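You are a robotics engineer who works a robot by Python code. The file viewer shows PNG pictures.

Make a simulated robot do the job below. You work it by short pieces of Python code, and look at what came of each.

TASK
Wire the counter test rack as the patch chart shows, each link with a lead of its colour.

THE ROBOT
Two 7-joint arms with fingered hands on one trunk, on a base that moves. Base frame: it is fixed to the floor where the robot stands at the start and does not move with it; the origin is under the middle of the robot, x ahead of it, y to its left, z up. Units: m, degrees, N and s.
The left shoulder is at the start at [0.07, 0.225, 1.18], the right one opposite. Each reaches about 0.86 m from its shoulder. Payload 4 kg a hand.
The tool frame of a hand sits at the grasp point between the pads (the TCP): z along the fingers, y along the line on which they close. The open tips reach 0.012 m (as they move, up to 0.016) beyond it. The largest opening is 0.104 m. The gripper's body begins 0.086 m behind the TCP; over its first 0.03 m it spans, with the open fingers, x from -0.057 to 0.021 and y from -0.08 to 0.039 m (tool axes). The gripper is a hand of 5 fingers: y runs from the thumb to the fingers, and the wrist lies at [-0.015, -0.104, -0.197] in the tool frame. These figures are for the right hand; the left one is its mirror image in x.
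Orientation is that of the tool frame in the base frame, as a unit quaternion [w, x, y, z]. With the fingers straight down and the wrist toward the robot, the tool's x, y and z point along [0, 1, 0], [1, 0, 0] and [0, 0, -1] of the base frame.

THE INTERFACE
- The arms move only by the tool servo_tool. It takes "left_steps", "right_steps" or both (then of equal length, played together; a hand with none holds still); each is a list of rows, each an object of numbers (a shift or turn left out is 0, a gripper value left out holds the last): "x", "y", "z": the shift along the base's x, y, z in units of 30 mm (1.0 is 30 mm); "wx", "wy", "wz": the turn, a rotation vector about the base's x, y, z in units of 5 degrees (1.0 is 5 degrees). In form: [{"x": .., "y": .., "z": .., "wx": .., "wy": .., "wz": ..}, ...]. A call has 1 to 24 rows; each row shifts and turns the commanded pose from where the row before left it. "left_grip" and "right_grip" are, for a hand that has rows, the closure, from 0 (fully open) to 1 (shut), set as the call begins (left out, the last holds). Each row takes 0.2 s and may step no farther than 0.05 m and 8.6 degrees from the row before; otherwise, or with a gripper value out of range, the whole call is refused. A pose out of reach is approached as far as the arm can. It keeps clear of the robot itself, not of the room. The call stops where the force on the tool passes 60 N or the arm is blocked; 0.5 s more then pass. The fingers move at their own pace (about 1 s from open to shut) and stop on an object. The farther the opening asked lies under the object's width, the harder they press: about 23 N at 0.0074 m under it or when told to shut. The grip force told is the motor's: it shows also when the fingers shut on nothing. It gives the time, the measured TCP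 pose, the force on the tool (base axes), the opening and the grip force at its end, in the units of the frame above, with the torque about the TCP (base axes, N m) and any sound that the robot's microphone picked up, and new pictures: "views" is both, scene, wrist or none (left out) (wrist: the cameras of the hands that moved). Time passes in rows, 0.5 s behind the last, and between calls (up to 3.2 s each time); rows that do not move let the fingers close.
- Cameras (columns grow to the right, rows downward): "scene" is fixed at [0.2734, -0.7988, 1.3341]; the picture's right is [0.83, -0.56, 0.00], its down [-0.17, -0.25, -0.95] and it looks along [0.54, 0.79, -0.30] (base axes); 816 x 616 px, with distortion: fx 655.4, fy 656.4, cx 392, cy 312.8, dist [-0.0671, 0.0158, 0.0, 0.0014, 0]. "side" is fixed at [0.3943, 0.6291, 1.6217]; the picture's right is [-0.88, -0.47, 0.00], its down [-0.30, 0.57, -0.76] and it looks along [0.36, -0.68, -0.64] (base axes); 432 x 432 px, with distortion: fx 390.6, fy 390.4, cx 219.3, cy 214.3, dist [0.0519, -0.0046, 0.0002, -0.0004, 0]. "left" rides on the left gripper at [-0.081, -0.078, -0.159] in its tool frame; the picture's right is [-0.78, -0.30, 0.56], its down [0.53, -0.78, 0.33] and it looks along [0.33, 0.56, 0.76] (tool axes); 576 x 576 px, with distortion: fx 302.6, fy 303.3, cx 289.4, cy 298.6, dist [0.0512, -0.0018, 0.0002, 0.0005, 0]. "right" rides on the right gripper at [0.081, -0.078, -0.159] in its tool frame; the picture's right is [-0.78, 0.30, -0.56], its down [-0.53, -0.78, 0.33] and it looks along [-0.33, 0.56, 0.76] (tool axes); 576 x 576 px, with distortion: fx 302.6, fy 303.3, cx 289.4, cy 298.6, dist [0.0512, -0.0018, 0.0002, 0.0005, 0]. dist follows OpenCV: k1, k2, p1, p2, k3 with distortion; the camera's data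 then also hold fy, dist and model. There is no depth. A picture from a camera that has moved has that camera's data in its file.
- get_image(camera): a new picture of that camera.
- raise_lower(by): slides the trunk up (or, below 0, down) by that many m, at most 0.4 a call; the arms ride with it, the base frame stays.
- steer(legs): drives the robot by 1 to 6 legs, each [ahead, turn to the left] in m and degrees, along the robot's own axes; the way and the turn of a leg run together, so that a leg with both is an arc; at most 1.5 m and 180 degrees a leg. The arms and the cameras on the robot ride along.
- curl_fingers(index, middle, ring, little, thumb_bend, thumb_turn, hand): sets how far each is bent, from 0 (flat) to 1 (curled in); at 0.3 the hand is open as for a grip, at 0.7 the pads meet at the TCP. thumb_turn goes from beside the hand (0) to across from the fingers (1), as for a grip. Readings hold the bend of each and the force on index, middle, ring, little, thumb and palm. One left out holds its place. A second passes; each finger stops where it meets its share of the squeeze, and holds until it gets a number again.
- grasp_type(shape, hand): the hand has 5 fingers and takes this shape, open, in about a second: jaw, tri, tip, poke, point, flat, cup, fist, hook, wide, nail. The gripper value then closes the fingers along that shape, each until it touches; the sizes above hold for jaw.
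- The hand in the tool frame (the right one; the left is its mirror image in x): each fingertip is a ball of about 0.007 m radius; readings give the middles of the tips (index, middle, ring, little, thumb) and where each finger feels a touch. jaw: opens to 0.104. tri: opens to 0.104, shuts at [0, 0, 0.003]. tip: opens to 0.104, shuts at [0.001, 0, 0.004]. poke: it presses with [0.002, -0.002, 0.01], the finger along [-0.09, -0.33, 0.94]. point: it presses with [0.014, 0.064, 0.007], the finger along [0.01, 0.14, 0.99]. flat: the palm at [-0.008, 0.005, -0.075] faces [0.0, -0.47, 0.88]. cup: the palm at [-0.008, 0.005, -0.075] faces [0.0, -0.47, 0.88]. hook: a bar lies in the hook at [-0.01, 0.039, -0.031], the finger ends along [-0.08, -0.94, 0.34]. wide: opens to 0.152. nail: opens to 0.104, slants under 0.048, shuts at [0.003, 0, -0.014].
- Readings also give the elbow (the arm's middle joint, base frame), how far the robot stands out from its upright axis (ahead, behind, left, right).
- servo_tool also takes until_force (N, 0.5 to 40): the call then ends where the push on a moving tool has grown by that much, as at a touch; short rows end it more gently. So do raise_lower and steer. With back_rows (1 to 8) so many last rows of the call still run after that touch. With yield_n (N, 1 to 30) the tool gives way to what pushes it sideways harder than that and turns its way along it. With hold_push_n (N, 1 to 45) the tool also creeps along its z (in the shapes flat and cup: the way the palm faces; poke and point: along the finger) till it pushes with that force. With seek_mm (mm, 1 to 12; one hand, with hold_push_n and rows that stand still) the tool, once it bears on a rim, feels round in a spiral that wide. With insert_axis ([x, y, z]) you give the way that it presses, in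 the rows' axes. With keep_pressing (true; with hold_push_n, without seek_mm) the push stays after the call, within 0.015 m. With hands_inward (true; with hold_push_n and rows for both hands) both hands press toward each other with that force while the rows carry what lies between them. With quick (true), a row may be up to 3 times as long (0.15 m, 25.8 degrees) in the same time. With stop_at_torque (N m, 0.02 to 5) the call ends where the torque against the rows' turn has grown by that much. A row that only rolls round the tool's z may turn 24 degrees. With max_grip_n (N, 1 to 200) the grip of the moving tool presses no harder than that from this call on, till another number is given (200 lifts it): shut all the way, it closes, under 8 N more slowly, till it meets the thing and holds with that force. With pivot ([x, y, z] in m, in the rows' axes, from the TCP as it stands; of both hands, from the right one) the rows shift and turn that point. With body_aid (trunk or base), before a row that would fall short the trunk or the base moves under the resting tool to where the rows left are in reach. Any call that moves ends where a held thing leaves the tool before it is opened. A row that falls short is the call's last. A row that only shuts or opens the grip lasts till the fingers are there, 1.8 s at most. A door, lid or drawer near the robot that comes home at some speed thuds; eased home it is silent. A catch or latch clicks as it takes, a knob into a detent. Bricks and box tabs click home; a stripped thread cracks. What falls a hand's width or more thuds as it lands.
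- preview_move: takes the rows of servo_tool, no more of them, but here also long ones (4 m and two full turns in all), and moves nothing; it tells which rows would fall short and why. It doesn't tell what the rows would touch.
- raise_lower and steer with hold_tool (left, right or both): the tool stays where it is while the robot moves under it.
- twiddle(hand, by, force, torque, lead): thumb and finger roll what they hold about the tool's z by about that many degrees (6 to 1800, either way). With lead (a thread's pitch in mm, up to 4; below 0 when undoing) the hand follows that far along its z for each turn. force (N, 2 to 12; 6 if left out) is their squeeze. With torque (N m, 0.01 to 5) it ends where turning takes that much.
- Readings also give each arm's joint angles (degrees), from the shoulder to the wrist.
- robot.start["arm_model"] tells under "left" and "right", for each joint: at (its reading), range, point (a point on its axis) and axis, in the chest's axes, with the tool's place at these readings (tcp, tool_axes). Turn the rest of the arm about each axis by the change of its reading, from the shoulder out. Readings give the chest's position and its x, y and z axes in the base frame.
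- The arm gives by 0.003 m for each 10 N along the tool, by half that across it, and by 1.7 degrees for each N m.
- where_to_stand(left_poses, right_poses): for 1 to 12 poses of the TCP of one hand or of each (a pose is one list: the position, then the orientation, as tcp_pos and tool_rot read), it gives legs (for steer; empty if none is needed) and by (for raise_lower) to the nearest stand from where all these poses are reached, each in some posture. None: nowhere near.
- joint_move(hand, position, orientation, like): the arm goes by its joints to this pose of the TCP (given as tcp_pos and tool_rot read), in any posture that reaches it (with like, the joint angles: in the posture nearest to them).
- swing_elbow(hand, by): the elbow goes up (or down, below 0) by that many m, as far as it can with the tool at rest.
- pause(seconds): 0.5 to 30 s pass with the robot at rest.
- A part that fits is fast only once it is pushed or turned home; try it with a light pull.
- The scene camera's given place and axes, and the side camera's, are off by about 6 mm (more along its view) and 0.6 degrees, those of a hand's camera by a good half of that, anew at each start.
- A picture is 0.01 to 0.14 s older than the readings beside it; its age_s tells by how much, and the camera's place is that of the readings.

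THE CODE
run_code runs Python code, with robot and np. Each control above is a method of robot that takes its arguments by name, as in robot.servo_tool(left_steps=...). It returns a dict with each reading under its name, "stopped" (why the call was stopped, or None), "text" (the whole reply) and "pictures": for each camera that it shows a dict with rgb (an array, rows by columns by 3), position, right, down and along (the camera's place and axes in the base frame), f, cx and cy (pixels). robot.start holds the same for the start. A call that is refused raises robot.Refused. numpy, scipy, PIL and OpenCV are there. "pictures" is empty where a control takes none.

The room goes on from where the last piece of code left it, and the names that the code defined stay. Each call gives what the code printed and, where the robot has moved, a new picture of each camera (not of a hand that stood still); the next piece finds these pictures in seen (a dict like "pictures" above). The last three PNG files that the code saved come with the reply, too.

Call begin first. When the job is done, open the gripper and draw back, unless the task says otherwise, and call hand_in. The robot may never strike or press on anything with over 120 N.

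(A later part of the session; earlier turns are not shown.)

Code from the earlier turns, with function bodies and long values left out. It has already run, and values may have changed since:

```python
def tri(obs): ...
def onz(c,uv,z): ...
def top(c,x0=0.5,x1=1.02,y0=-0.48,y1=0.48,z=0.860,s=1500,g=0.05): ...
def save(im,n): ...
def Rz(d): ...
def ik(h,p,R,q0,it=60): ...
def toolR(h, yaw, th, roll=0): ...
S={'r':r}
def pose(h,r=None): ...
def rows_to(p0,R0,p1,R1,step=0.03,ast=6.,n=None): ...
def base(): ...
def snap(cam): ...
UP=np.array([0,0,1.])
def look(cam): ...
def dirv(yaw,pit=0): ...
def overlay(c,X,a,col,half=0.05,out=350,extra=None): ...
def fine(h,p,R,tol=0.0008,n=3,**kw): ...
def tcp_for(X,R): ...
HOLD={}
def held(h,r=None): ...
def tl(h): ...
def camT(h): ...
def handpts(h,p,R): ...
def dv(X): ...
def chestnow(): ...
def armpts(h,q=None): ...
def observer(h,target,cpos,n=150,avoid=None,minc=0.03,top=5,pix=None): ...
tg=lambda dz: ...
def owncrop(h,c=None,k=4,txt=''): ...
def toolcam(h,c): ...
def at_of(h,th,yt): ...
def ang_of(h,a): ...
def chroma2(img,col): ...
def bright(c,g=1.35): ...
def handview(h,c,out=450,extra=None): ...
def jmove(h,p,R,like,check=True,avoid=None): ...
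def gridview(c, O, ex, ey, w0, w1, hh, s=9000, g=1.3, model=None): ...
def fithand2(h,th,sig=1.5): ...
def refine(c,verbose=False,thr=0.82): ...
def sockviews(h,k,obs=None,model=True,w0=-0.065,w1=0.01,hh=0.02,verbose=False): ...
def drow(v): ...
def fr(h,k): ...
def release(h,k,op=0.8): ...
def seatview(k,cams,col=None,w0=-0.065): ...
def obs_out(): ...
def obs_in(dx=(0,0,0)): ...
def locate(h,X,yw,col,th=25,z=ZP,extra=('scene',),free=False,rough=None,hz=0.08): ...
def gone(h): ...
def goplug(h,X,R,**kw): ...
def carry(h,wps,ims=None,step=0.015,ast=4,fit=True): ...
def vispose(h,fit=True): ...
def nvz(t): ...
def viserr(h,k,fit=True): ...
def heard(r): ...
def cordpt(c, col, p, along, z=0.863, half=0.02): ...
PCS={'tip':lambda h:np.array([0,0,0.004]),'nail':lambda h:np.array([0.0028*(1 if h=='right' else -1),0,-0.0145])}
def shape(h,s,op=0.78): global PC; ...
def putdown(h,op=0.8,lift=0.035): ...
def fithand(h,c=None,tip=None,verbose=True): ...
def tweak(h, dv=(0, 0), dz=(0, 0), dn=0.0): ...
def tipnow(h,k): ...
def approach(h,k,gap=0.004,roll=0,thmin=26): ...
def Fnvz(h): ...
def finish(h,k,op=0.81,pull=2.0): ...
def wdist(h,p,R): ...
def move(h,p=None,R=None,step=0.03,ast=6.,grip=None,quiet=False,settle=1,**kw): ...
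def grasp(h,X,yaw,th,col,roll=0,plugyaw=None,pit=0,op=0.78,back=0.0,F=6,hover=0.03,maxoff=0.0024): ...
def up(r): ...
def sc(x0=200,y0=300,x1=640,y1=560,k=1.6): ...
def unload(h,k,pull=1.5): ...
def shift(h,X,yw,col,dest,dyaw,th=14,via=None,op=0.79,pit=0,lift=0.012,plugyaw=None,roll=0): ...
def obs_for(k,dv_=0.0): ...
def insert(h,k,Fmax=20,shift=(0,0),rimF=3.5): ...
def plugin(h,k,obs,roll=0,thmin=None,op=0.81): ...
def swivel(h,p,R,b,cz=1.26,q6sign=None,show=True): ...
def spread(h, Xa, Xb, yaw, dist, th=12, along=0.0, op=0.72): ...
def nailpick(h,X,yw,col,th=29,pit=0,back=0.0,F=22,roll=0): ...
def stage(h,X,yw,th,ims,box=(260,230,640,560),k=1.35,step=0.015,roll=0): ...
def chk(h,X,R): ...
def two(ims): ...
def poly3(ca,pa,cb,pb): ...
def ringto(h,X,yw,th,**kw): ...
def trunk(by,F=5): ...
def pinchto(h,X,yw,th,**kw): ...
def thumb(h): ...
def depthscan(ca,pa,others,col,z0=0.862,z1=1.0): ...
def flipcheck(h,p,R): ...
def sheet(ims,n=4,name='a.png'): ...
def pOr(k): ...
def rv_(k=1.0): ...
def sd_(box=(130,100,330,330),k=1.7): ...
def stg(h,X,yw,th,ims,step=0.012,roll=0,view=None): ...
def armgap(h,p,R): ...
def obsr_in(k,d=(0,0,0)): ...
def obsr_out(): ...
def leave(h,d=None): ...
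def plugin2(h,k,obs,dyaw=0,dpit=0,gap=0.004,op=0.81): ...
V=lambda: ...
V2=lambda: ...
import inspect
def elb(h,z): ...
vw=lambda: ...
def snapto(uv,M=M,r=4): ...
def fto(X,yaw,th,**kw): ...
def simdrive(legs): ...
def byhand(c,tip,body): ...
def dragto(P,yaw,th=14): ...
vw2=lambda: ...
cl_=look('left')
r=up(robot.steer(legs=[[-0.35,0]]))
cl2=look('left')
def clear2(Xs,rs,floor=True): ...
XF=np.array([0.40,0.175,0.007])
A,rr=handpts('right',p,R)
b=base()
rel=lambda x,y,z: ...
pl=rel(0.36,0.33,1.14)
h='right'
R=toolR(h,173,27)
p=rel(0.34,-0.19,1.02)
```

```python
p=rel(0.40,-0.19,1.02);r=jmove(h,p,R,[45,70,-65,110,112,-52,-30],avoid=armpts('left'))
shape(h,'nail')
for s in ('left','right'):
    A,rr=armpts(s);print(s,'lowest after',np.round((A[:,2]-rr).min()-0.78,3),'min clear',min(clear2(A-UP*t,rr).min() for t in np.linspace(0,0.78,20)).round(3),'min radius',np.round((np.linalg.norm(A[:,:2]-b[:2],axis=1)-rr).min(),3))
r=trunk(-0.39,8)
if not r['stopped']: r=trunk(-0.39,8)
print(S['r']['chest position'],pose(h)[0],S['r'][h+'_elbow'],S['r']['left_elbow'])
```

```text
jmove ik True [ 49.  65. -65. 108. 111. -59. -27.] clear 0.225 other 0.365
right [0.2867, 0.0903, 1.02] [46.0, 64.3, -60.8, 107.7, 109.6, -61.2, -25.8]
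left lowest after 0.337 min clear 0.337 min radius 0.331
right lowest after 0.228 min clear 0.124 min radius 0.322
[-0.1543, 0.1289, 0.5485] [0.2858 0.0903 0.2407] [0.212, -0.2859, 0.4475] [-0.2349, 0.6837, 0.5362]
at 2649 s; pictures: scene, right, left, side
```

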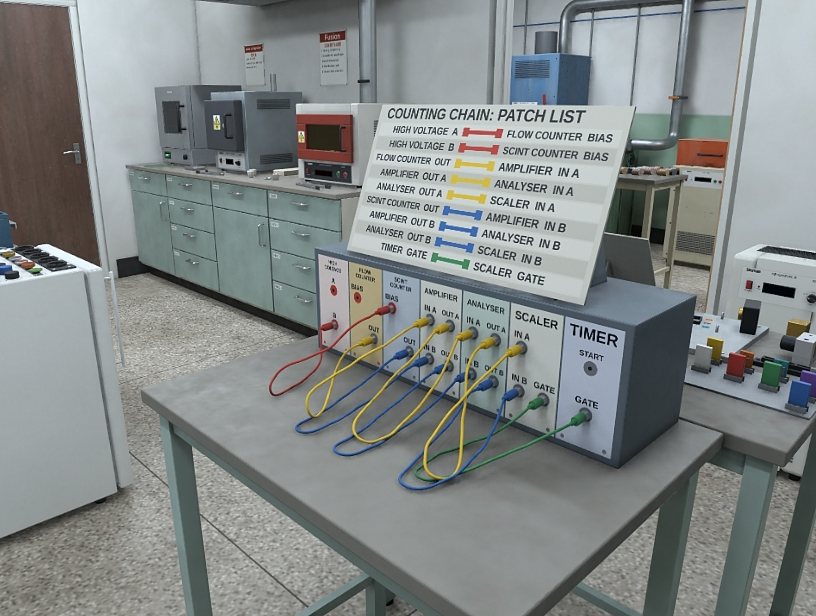

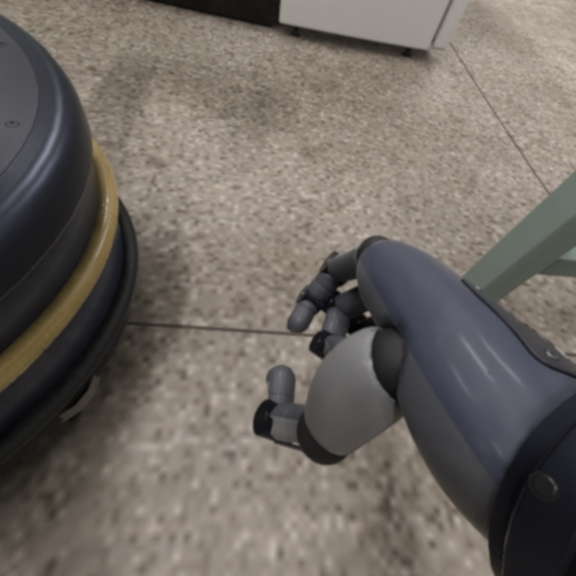

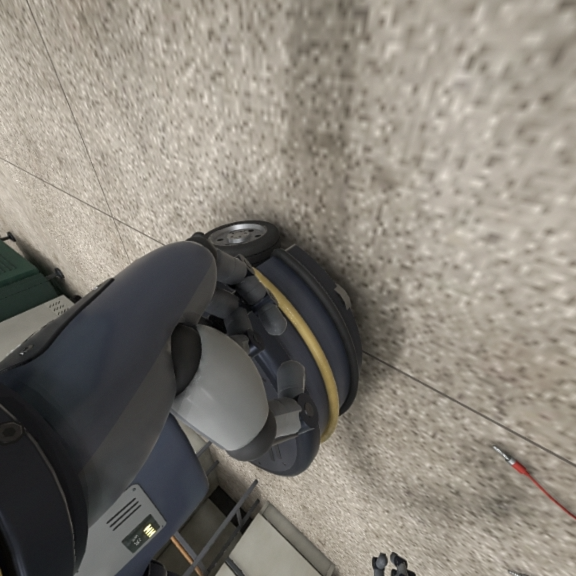

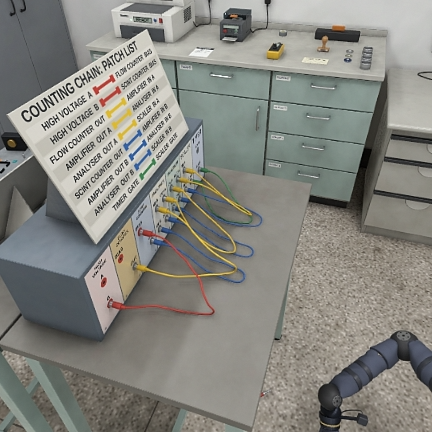

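```python
r=up(robot.steer(legs=[[0.11,0]]));b=base();print(r['stopped'],b)
def okfloor(p,R):
    ch,hd=chestnow();q,ok=ik(h,Rz(-hd)@(np.array(p)-ch),Rz(-hd)@R,np.array(S['r'][h+'_joint angles']));A,rr=armpts(h,q);cl=clear2(A,rr,floor=False).min();print(ok,np.round(q).astype(int).tolist(),'clear %.3f wd %.3f'%(cl,wdist(h,np.array(p),R)));return ok and cl>0.04
R=toolR(h,173,27);p=tcp_for(XF-dirv(173)*0.055+UP*0.08,R)
if okfloor(p,R):
    move(h,p+UP*0.06,R,until_force=6)
    X,yw,pt,ims=locate(h,XF,173,'red',th=27,z=0.007,extra=());cl_=look('left');ims.append(overlay(bright(cl_,1.15),X,dirv(yw),'red',half=0.08,out=344));sheet(ims,2)
```

```text
None [-0.0516  0.1704 20.9   ]
True [42, 42, -66, 71, 109, -59, -49] clear 0.086 wd 0.545
right at [0.45   0.1682 0.1334] err 1.0mm 0.3deg F [-0.1, 0.5, -0.9] q [45, 47, -64, 81, 108, -61, -40] elb z 0.39
plug [0.4016 0.1784 0.0069] yaw 170.1 pit 0.0 rms 0.11 d 0.473 v 0.279
at 2657 s; pictures: scene, right, left, side, a.png
```

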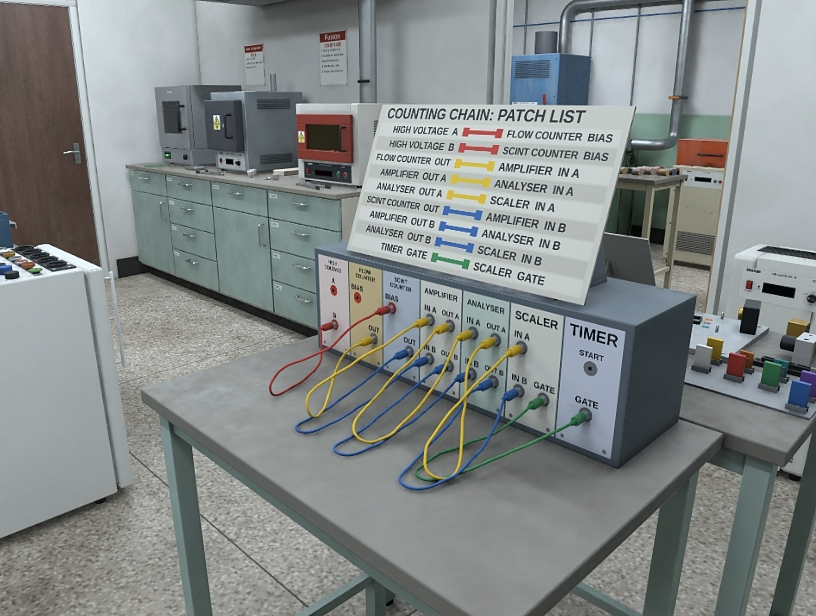

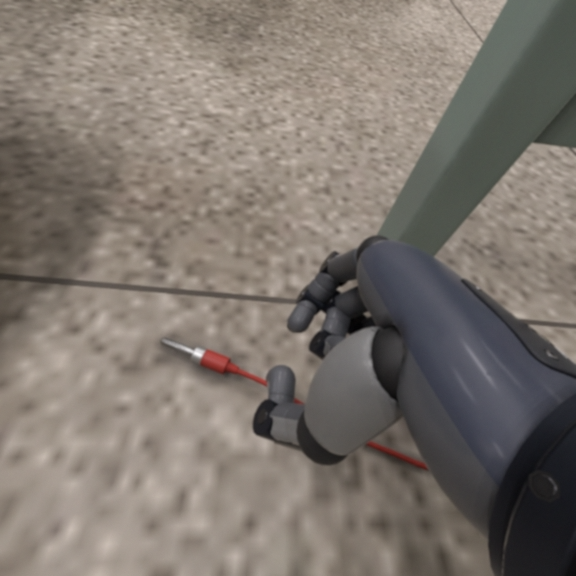

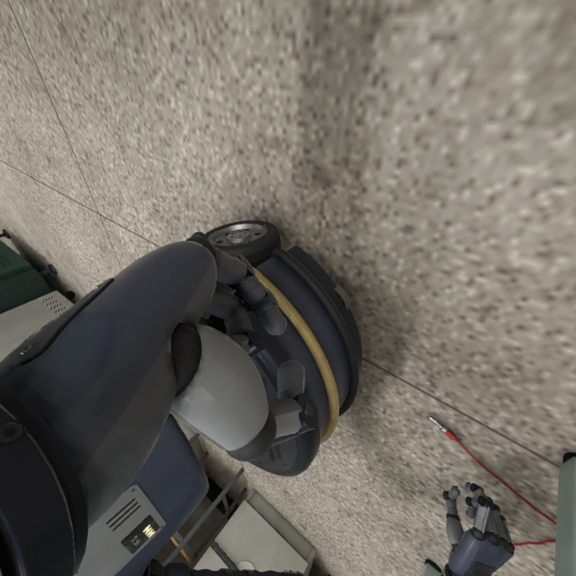

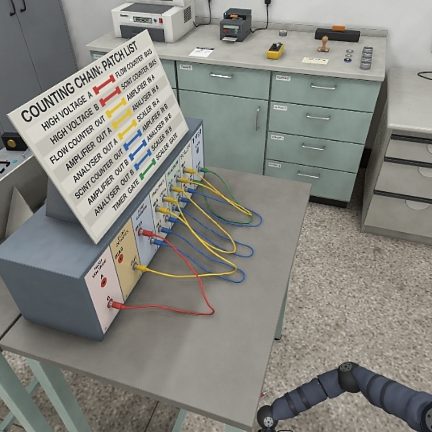

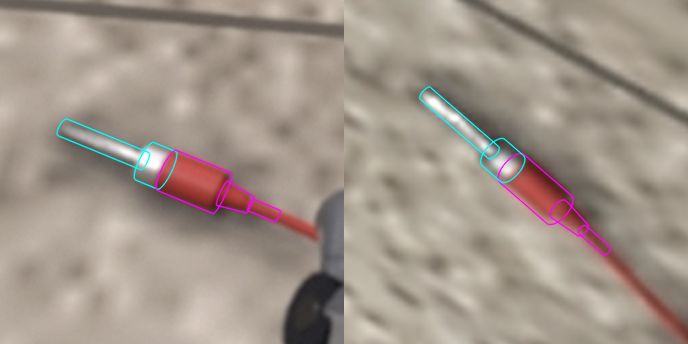

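```python
R=toolR(h,yw,27)
if okfloor(tcp_for(X,R),R):
    ok=nailpick(h,X,yw,'red',th=27);print(ok)
    sheet([owncrop(h,snap(h))],1)
```

```text
True [32, 38, -67, 68, 107, -49, -52] clear 0.097 wd 0.554
pinch-aim mm [1.1 1.6 2.4]
t 2663.0 gap 22.5 gF 0.0 ff [0.2, 0.0, 0.0, 0.0, 1.0] F [-0.24, -0.81, 3.99] tips [3.1, 18.2, -12.9] [2.8, -19.6, -15.4] touch ['--', [-2.8, -21.6, -6.6]]
t 2664.3 gap 8.2 gF 2.6 ff [5.6, 0.1, 0.1, 0.1, 5.2] F [-0.27, -0.54, 1.68] tips [3.2, 10.0, -13.0] [2.8, -13.6, -14.5] touch [[3.7, 6.6, -12.0], [2.2, -8.2, -14.2]]
th 27.2 off 2.5
   at [0.4   0.177 0.021] F [0.5 0.7 0.5] gF 3.4 gap 0.0078 q [33, 40, -67, 72, 106, -49, -49]
t 2666.2 gap 6.7 gF 10.3 ff [9.9, 0.0, 0.0, 0.1, 9.6] F [-0.17, 0.11, -0.28] tips [4.3, 8.5, -13.5] [2.8, -13.6, -14.5] touch [[4.0, 5.1, -13.2], [2.0, -8.1, -14.0]]
True
at 2666 s; pictures: scene, right, side, a.png
```

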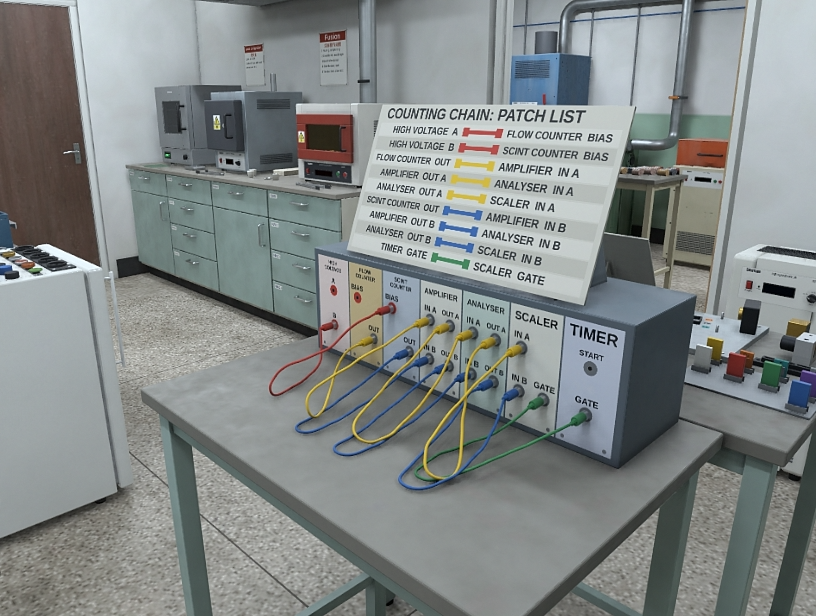

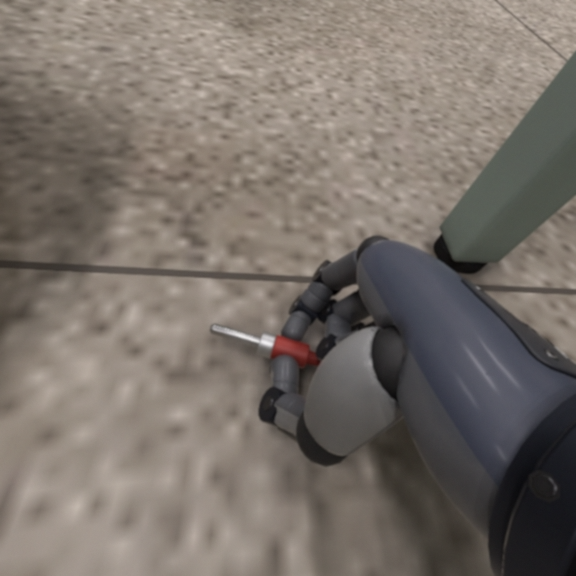

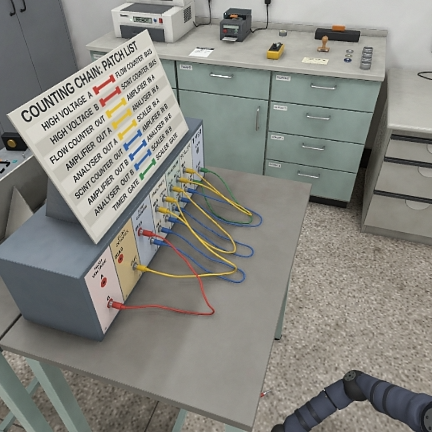

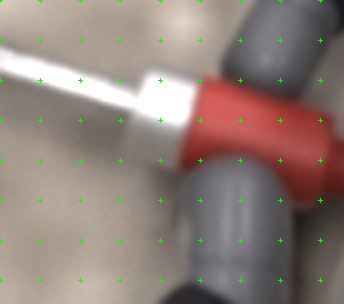

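```python
def stf(X,yaw,th,ims,step=0.015):
    R=toolR(h,yaw,th);p=np.array(X)-R@HOLD[h]['X']
    if not okfloor(p,R): return False
    ok=carry(h,[(np.array(X),R)],fit=False,step=step);ims.append(owncrop(h,snap(h)));return ok
ims=[];th=HOLD[h]['th0']
ok=stf([0.41,0.16,0.10],168,27,ims) and stf([0.42,0.14,0.19],140,30,ims) and stf([0.42,0.14,0.22],105,36,ims)
sheet(ims,3)
```

```text
True [37, 50, -66, 87, 105, -50, -37] clear 0.112 wd 0.493
   at [0.411 0.16  0.1  ] F [-0.2 -0.5  0. ] gF 10.2 gap 0.0065 q [36, 50, -65, 87, 104, -51, -37]
True [36, 67, -64, 110, 91, -32, 5] clear 0.135 wd 0.401
   at [0.42  0.139 0.191] F [-0.5 -0.1 -0.5] gF 9.5 gap 0.0065 q [36, 68, -65, 110, 92, -32, 5]
True [17, 71, -50, 127, 27, -33, 88] clear 0.149 wd 0.321
   at [0.419 0.143 0.218] F [-1.   1.2 -0.5] gF 9.3 gap 0.0065 q [16, 71, -49, 127, 27, -33, 87]
at 2673 s; pictures: scene, right, side, a.png
```

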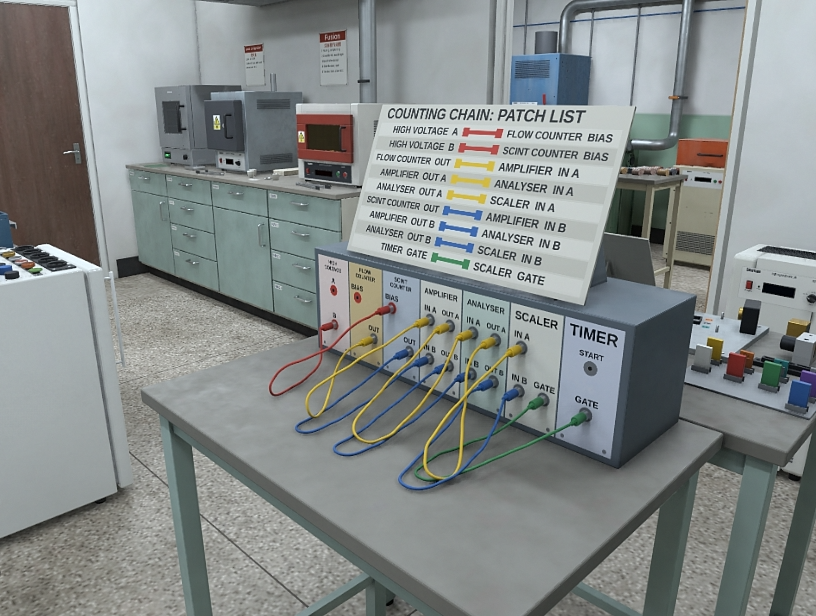

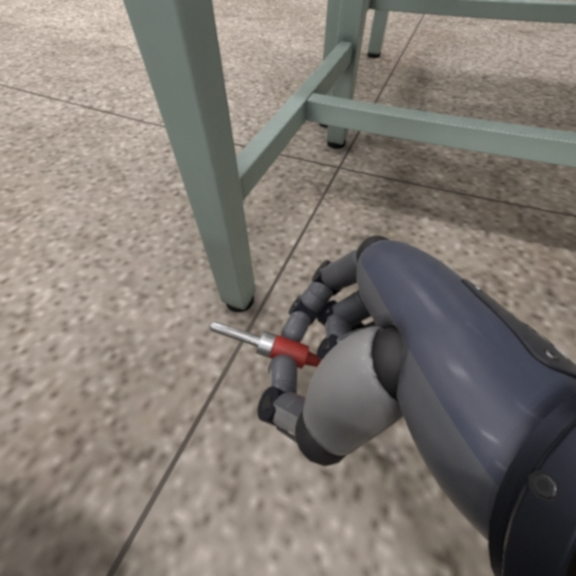

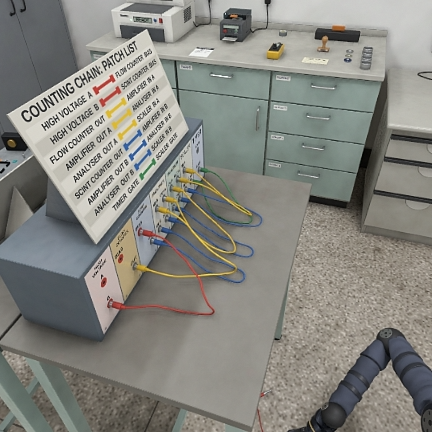

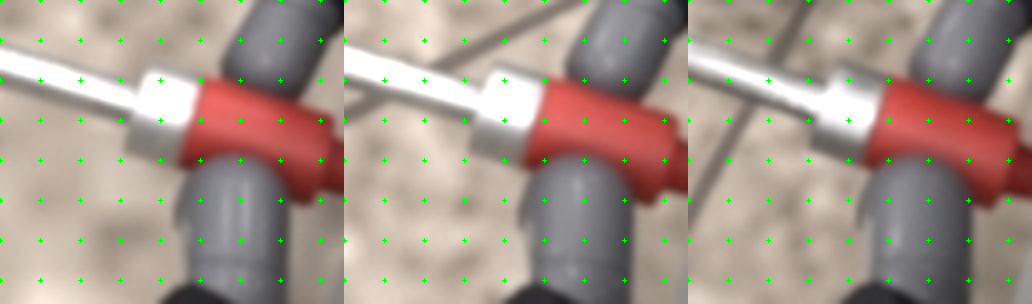

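```python
ims=[];b=base()
for z,yaw,t in ((0.22,110,50),(0.53,110,60)):
    R=toolR(h,yaw,t);p=np.array([0.42,0.14,z])-R@HOLD[h]['X'];o=swivel(h,p,R,b,cz=0.5485,q6sign=-1,show=False);print(z,yaw,t,round(wdist(h,p,R),3),[(round(float(e),2),np.round(q).astype(int).tolist()) for e,q in o[::2]])
ok=stf([0.42,0.14,0.22],110,48,ims)
if ok:
    for by in (0.2,0.17):
        r=trunk(by,3);tl(h);ims.append(owncrop(h,snap(h)))
        if r['stopped'] or gone(h): break
print(held(h)[0]);sheet(ims,3)
```

```text
0.22 110 50 0.36 [(0.47, [29, 76, -68, 119, 36, -7, 86]), (0.47, [34, 76, -73, 119, 26, -6, 98]), (0.48, [40, 77, -80, 119, 13, -5, 111])]
0.53 110 60 0.295 [(0.55, [158, 91, -145, 132, 107, -35, 61]), (0.55, [155, 91, -142, 132, 107, -35, 61]), (0.69, [8, 116, -8, 132, 167, -13, 9])]
True [22, 74, -59, 120, 42, -11, 78] clear 0.147 wd 0.356
   at [0.421 0.138 0.22 ] F [-0.1  0.  -0.9] gF 10.3 gap 0.0065 q [21, 75, -58, 120, 45, -10, 76]
t 2687.2 gap 6.2 gF 9.8 ff [9.2, 0.0, 0.0, 0.0, 9.2] F [-0.3, 0.4, 0.6] tips [4.5, 9.2, -12.5] [4.6, -13.9, -14.9] touch [[4.0, 4.8, -12.7], [3.6, -8.5, -13.2]]
t 2699.3 gap 5.4 gF 10.2 ff [9.1, 0.0, 0.0, 0.0, 8.7] F [-1.1, 0.7, -0.5] tips [4.5, 9.2, -12.5] [4.6, -13.9, -14.9] touch [[4.7, 5.0, -11.5], [3.9, -7.6, -12.6]]
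[0.42   0.138  0.5885]
at 2700 s; pictures: scene, right, left, side, a.png
```

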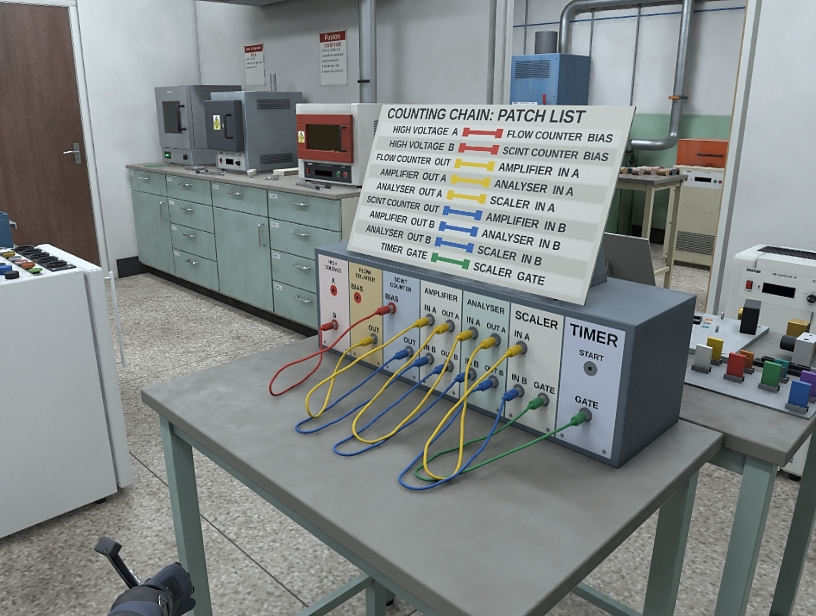

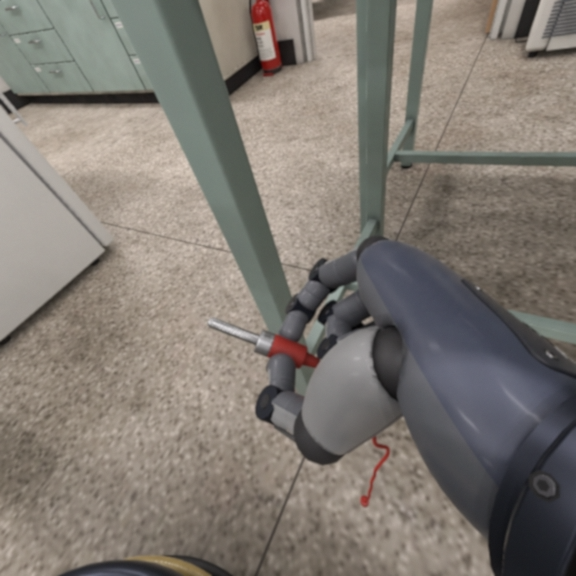

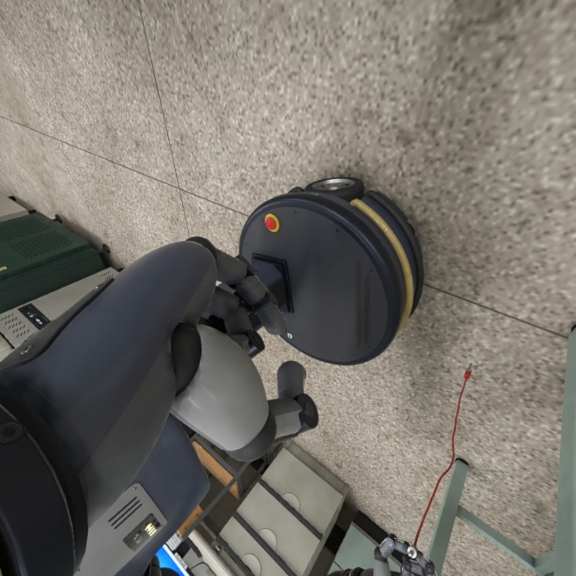

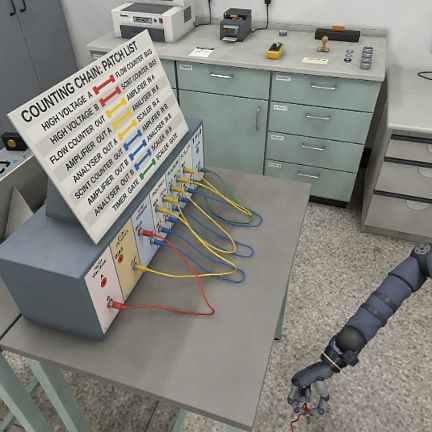

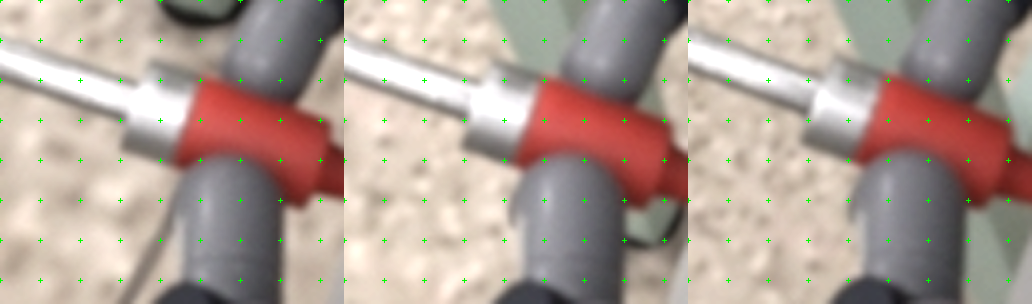

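```python
def prev(wps):
    p0,R0=pose(h);rows=[]
    for X,yaw,t in wps:
        R=toolR(h,yaw,t);p=np.array(X)-R@HOLD[h]['X'];rows+=rows_to(p0,R0,p,R,0.1,20);p0,R0=p,R
        o=swivel(h,p,R,base(),cz=S['r']['chest position'][2],q6sign=-1,show=False);print(X,yaw,t,round(wdist(h,p,R),3),[(round(float(e),2),np.round(q).astype(int).tolist()) for e,q in o[::2]])
    r=robot.preview_move(**{h+'_steps':rows});print(r['text'][:700])
X0=held(h)[0];dx=dirv(20.9)
prev([(X0+dx*0.10+UP*0.31,90,55)])
prev([(X0+dx*0.10+UP*0.31,75,55)])
prev([(X0+dx*0.14+UP*0.31,60,60)])
```

```text
[0.5134 0.1737 0.8985] 90 55 0.326 [(0.83, [50, 63, -26, 126, 64, -64, 93]), (0.97, [127, 74, -116, 126, 67, -37, 109]), (1.03, [150, 68, -144, 126, 65, -28, 116])]
every row is in reach
right fingertips at the last pose, as now bent (base frame): [[0.524, 0.174, 0.902], [0.513, 0.129, 0.918], [0.51, 0.115, 0.907], [0.509, 0.104, 0.9], [0.501, 0.172, 0.903]]
[0.5134 0.1737 0.8985] 75 55 0.294 [(0.81, [52, 56, -28, 133, 47, -81, 110]), (0.89, [75, 68, -57, 133, 50, -68, 122]), (1.01, [136, 68, -125, 133, 49, -51, 139])]
every row is in reach
right fingertips at the last pose, as now bent (base frame): [[0.523, 0.172, 0.902], [0.501, 0.131, 0.918], [0.494, 0.118, 0.907], [0.49, 0.107, 0.9], [0.501, 0.176, 0.903]]
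[0.5508 0.188  0.8985] 60 60 0.309 [(0.73, [45, 31, -19, 130, 18, -98, 104]), (0.81, [58, 49, -39, 130, 28, -89, 125]), (0.96, [106, 61, -96, 130, 37, -72, 151])]
every row is in reach
right fingertips at the last pose, as now bent (base frame): [[0.56, 0.184, 0.902], [0.527, 0.149, 0.914], [0.517, 0.139, 0.902], [0.511, 0.13, 0.894], [0.539, 0.193, 0.902]]
at 2706 s; pictures: scene, side
```

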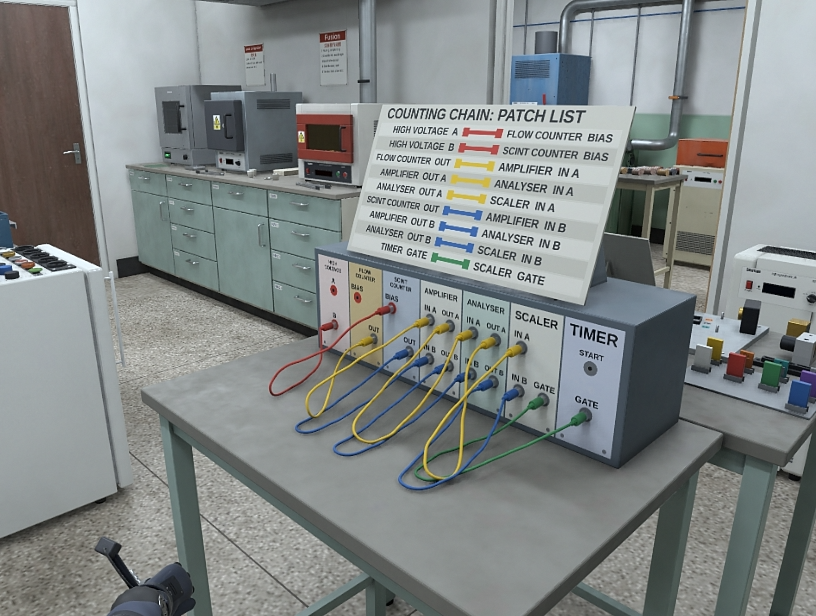

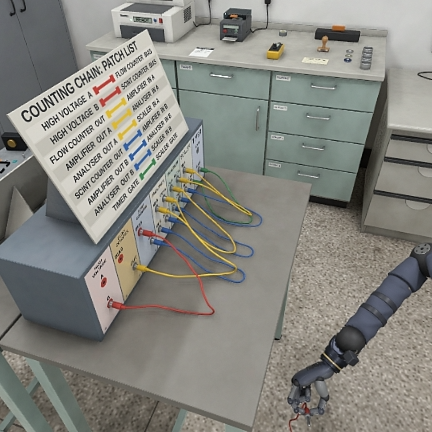

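```python
ims=[]
for by in (0.39,0.13):
    r=up(robot.raise_lower(by=by));tl(h);ims.append(owncrop(h,snap(h)))
    if r['stopped'] or gone(h): break
ok=not (r['stopped'] or gone(h))
ok=ok and carry(h,[(np.r_[(X0+dx*0.03)[:2],1.28],toolR(h,95,52)),(np.r_[(X0+dx*0.065)[:2],1.43],toolR(h,88,55))],fit=False,step=0.025);tl(h);ims.append(owncrop(h,snap(h)))
sheet(ims,3)
```

```text
t 2712.9 gap 5.4 gF 10.3 ff [9.0, 0.0, 0.0, 0.0, 8.8] F [0.3, -0.8, -0.2] tips [4.5, 9.2, -12.5] [4.6, -13.9, -14.9] touch [[5.9, 4.7, -13.2], [3.7, -7.9, -13.6]]
t 2715.7 gap 6.3 gF 10.0 ff [9.0, 0.0, 0.0, 0.1, 8.8] F [-0.7, 0.3, -1.0] tips [4.5, 9.2, -12.5] [5.8, -13.3, -14.9] touch [[4.6, 4.9, -11.0], [4.3, -7.7, -13.0]]
   at [0.447 0.145 1.282] F [-0.2 -0.7 -0.1] gF 9.8 gap 0.0059 q [24, 83, -34, 138, 45, -34, 104]
   at [0.481 0.162 1.429] F [-0.1  0.2  0.3] gF 10.1 gap 0.0058 q [52, 69, -28, 133, 64, -64, 101]
t 2721.9 gap 5.8 gF 10.1 ff [8.9, 0.0, 0.0, 0.0, 9.0] F [-0.1, 0.2, 0.3] tips [4.5, 9.2, -12.5] [4.5, -14.8, -14.9] touch [[5.5, 4.7, -11.6], [4.1, -9.3, -12.6]]
at 2723 s; pictures: scene, right, left, side, a.png
```

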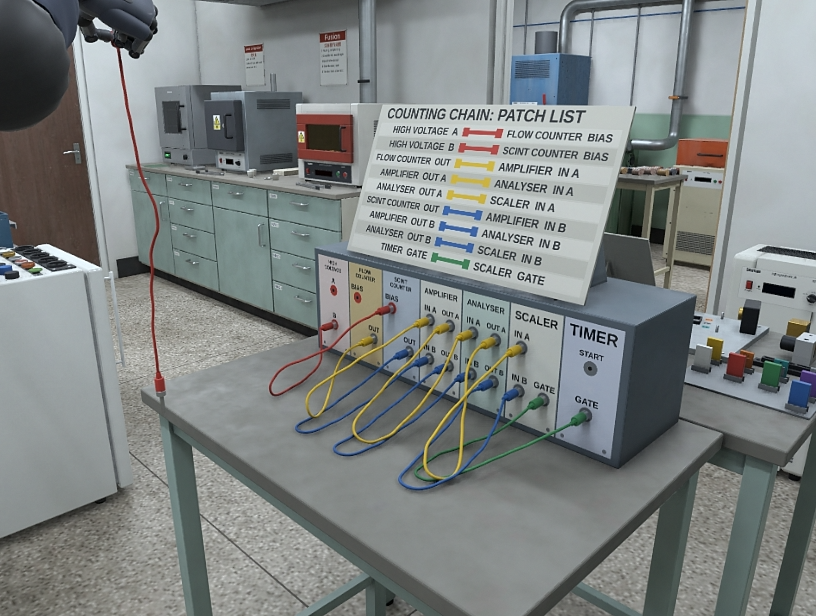

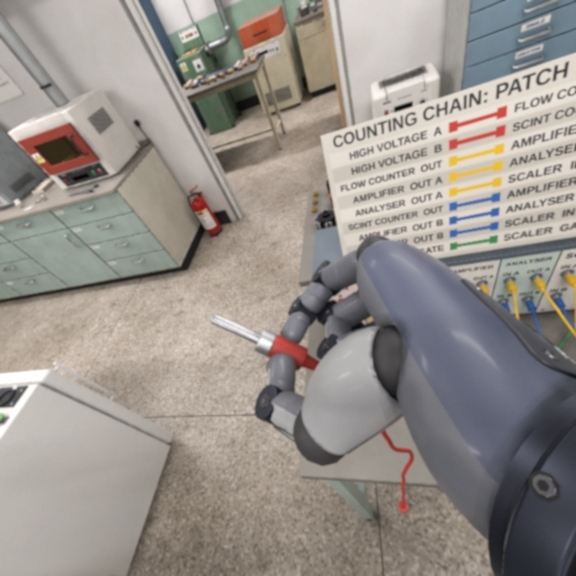

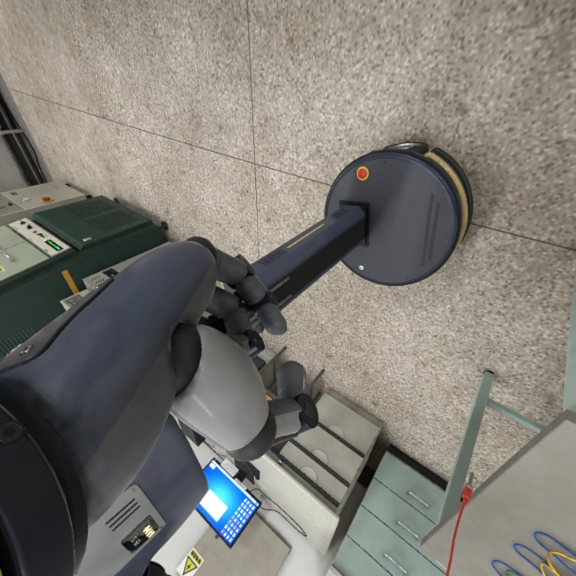

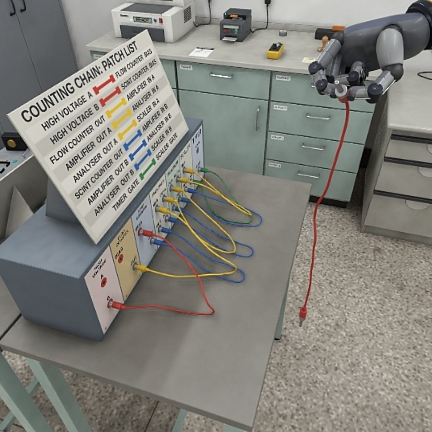

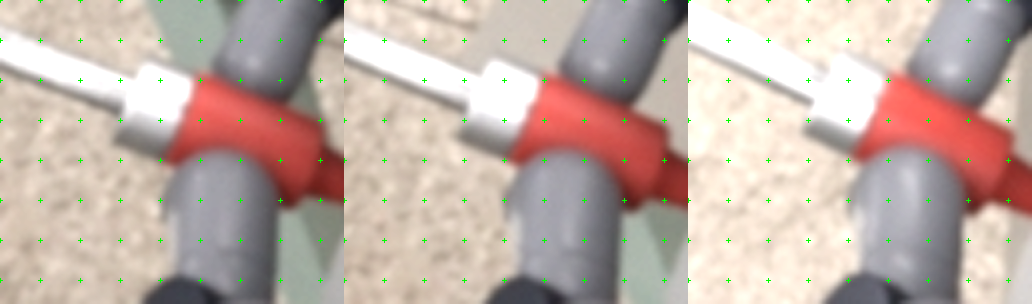

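```python
cs_=look('scene');cd_=look('side');Tp,e=tri([(cs_,(163,415)),(cd_,(300,326))]);print(Tp,e,held(h)[0])
if Tp[2]>0.885:
    r=up(robot.steer(legs=[[0.135,0]]));print(r['stopped'],base());tl(h)
    ok=not gone(h) and carry(h,[(np.array([0.635,0.315,1.43]),toolR(h,85,55))],fit=False,step=0.015);tl(h)
```

```text
[0.4748 0.1177 0.9011] [array([-3.1,  1.2]), array([-1.9, -1.4])] [0.4807 0.1623 1.4287]
None [ 0.0706  0.2132 20.9   ]
t 2725.7 gap 6.1 gF 9.7 ff [9.8, 0.0, 0.0, 0.0, 10.1] F [-0.3, 0.1, -0.8] tips [4.4, 9.6, -13.6] [2.5, -12.8, -15.4] touch [[3.5, 4.8, -12.4], [4.3, -9.4, -12.6]]
   at [0.632 0.315 1.429] F [-0.5  0.5 -0.1] gF 10.0 gap 0.0061 q [64, 43, -42, 124, 45, -78, 107]
t 2728.5 gap 6.1 gF 10.0 ff [10.1, 0.0, 0.1, 0.0, 10.0] F [-0.5, 0.5, -0.1] tips [4.4, 9.6, -13.6] [2.5, -12.8, -15.4] touch [[3.0, 4.8, -11.2], [3.9, -8.3, -12.9]]
at 2729 s; pictures: scene, right, left, side
```

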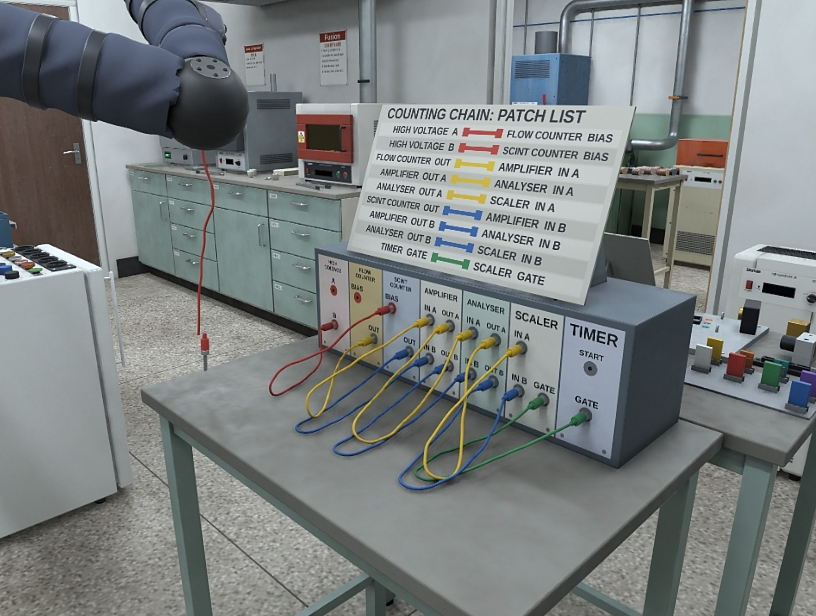

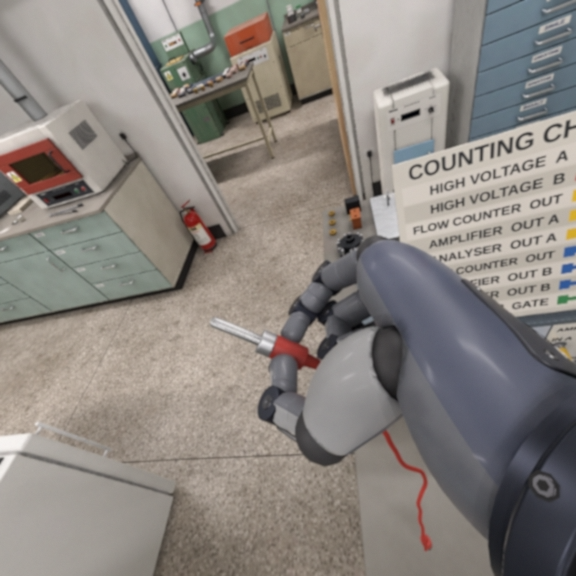

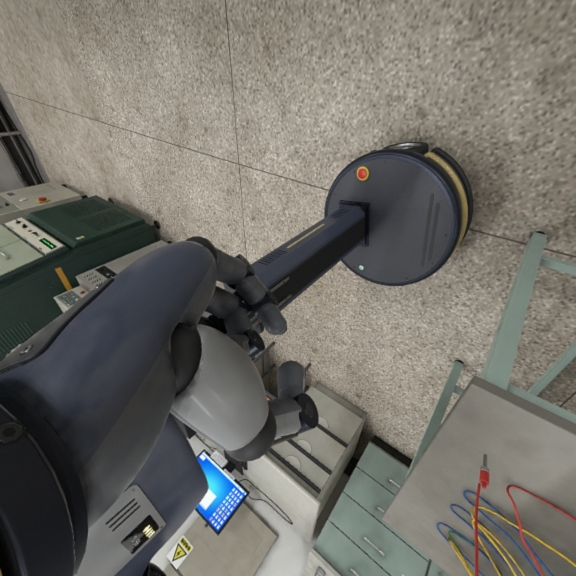

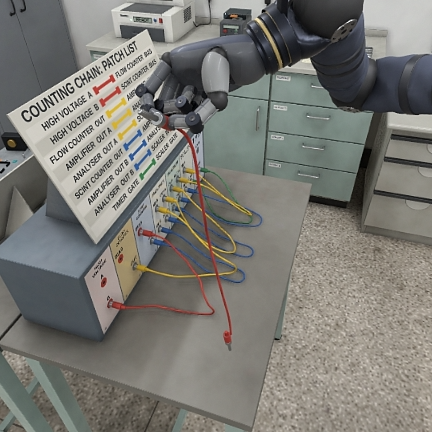

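```python
ims=[];vw3=lambda:np.hstack([sc(130,280,430,480,1.3),sd_((130,200,330,430),1.13)[:260]])
ok=True
for P,yaw,t in (([0.64,0.335,1.39],85,55),([0.64,0.27,1.345],85,53),([0.64,0.19,1.26],78,48)):
    ok=ok and carry(h,[(np.array(P),toolR(h,yaw,t))],fit=False,step=0.015);ims.append(vw3())
sheet(ims,2)
```

```text
at [0.642 0.337 1.392] F [0.2 0.5 0.5] gF 10.0 gap 0.0061 q [61, 41, -45, 122, 39, -74, 108]
   at [0.64  0.27  1.345] F [ 0.   0.1 -0.8] gF 10.1 gap 0.0061 q [49, 55, -41, 127, 41, -64, 106]
   at [0.64  0.188 1.258] F [ 0.3 -0.3 -0.3] gF 9.8 gap 0.0058 q [33, 69, -41, 131, 31, -55, 114]
at 2745 s; pictures: scene, right, side, a.png
```

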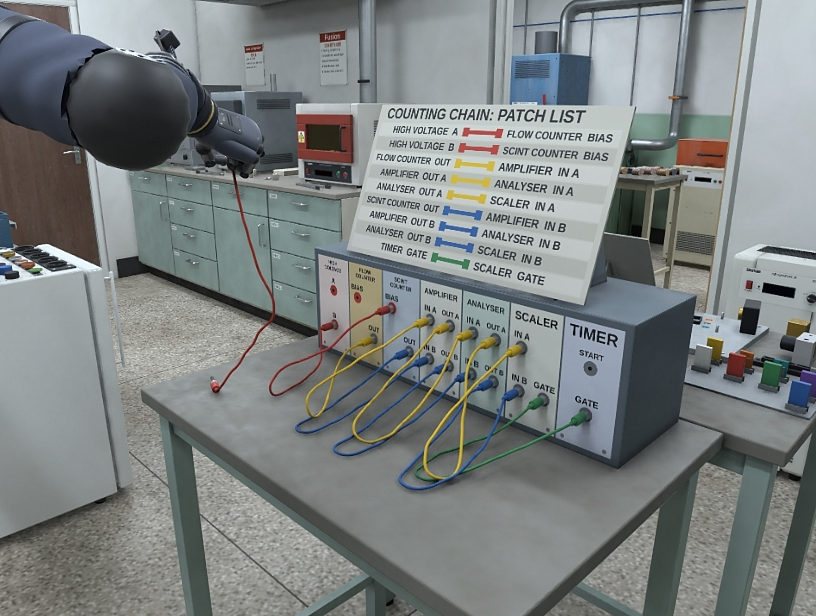

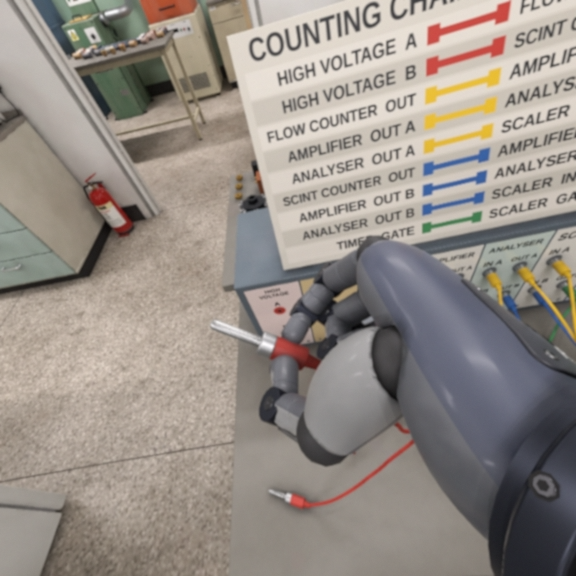

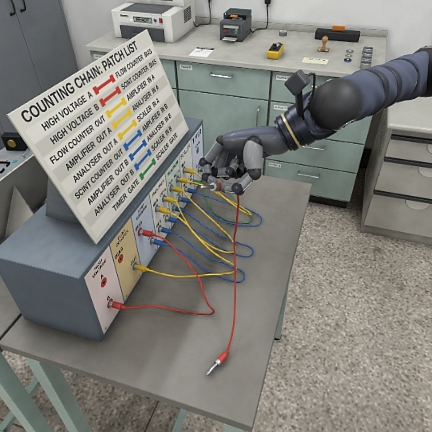

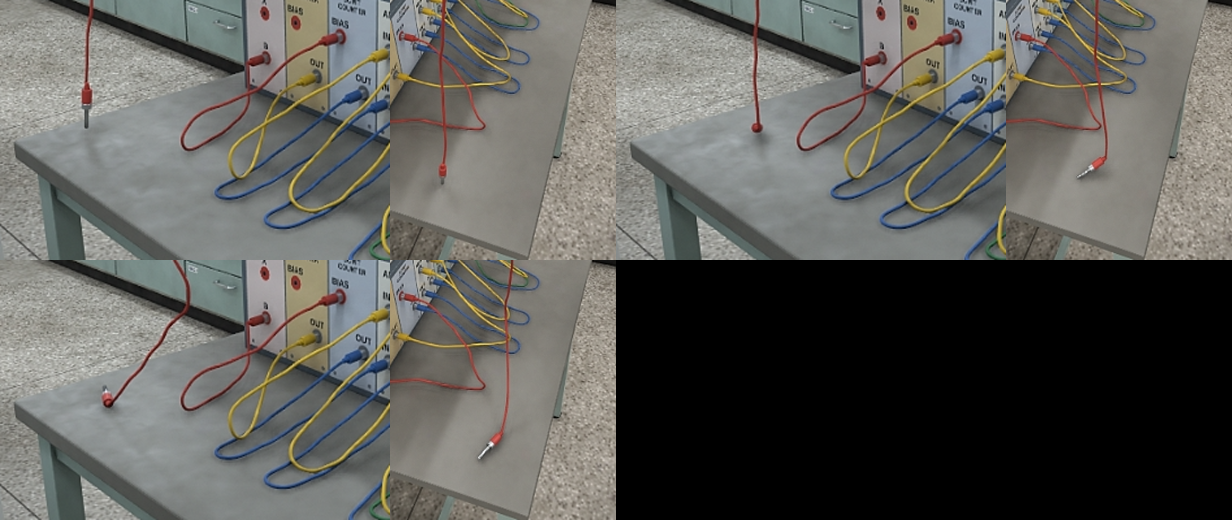

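```python
ims=[];vw4=lambda:sc(130,320,480,540,1.5)
for P,yaw,t in (([0.645,0.06,1.10],58,38),([0.648,-0.06,0.975],32,30),([0.648,-0.135,0.90],10,26)):
    ok=ok and carry(h,[(np.array(P),toolR(h,yaw,t))],fit=False,step=0.018);ims.append(vw4())
sheet(ims,2)
```

```text
at [0.643 0.059 1.103] F [-1.1  0.7 -0.6] gF 10.3 gap 0.0055 q [10, 75, -44, 123, 3, -56, 138]
   at [ 0.65  -0.058  0.973] F [ 0.9 -0.2  0.1] gF 9.5 gap 0.0055 q [4, 65, -46, 103, -2, -64, 151]
   at [ 0.648 -0.135  0.899] F [ 0.1 -0.2  0.2] gF 9.8 gap 0.0055 q [6, 56, -45, 84, 3, -67, 156]
at 2753 s; pictures: scene, right, side, a.png
```

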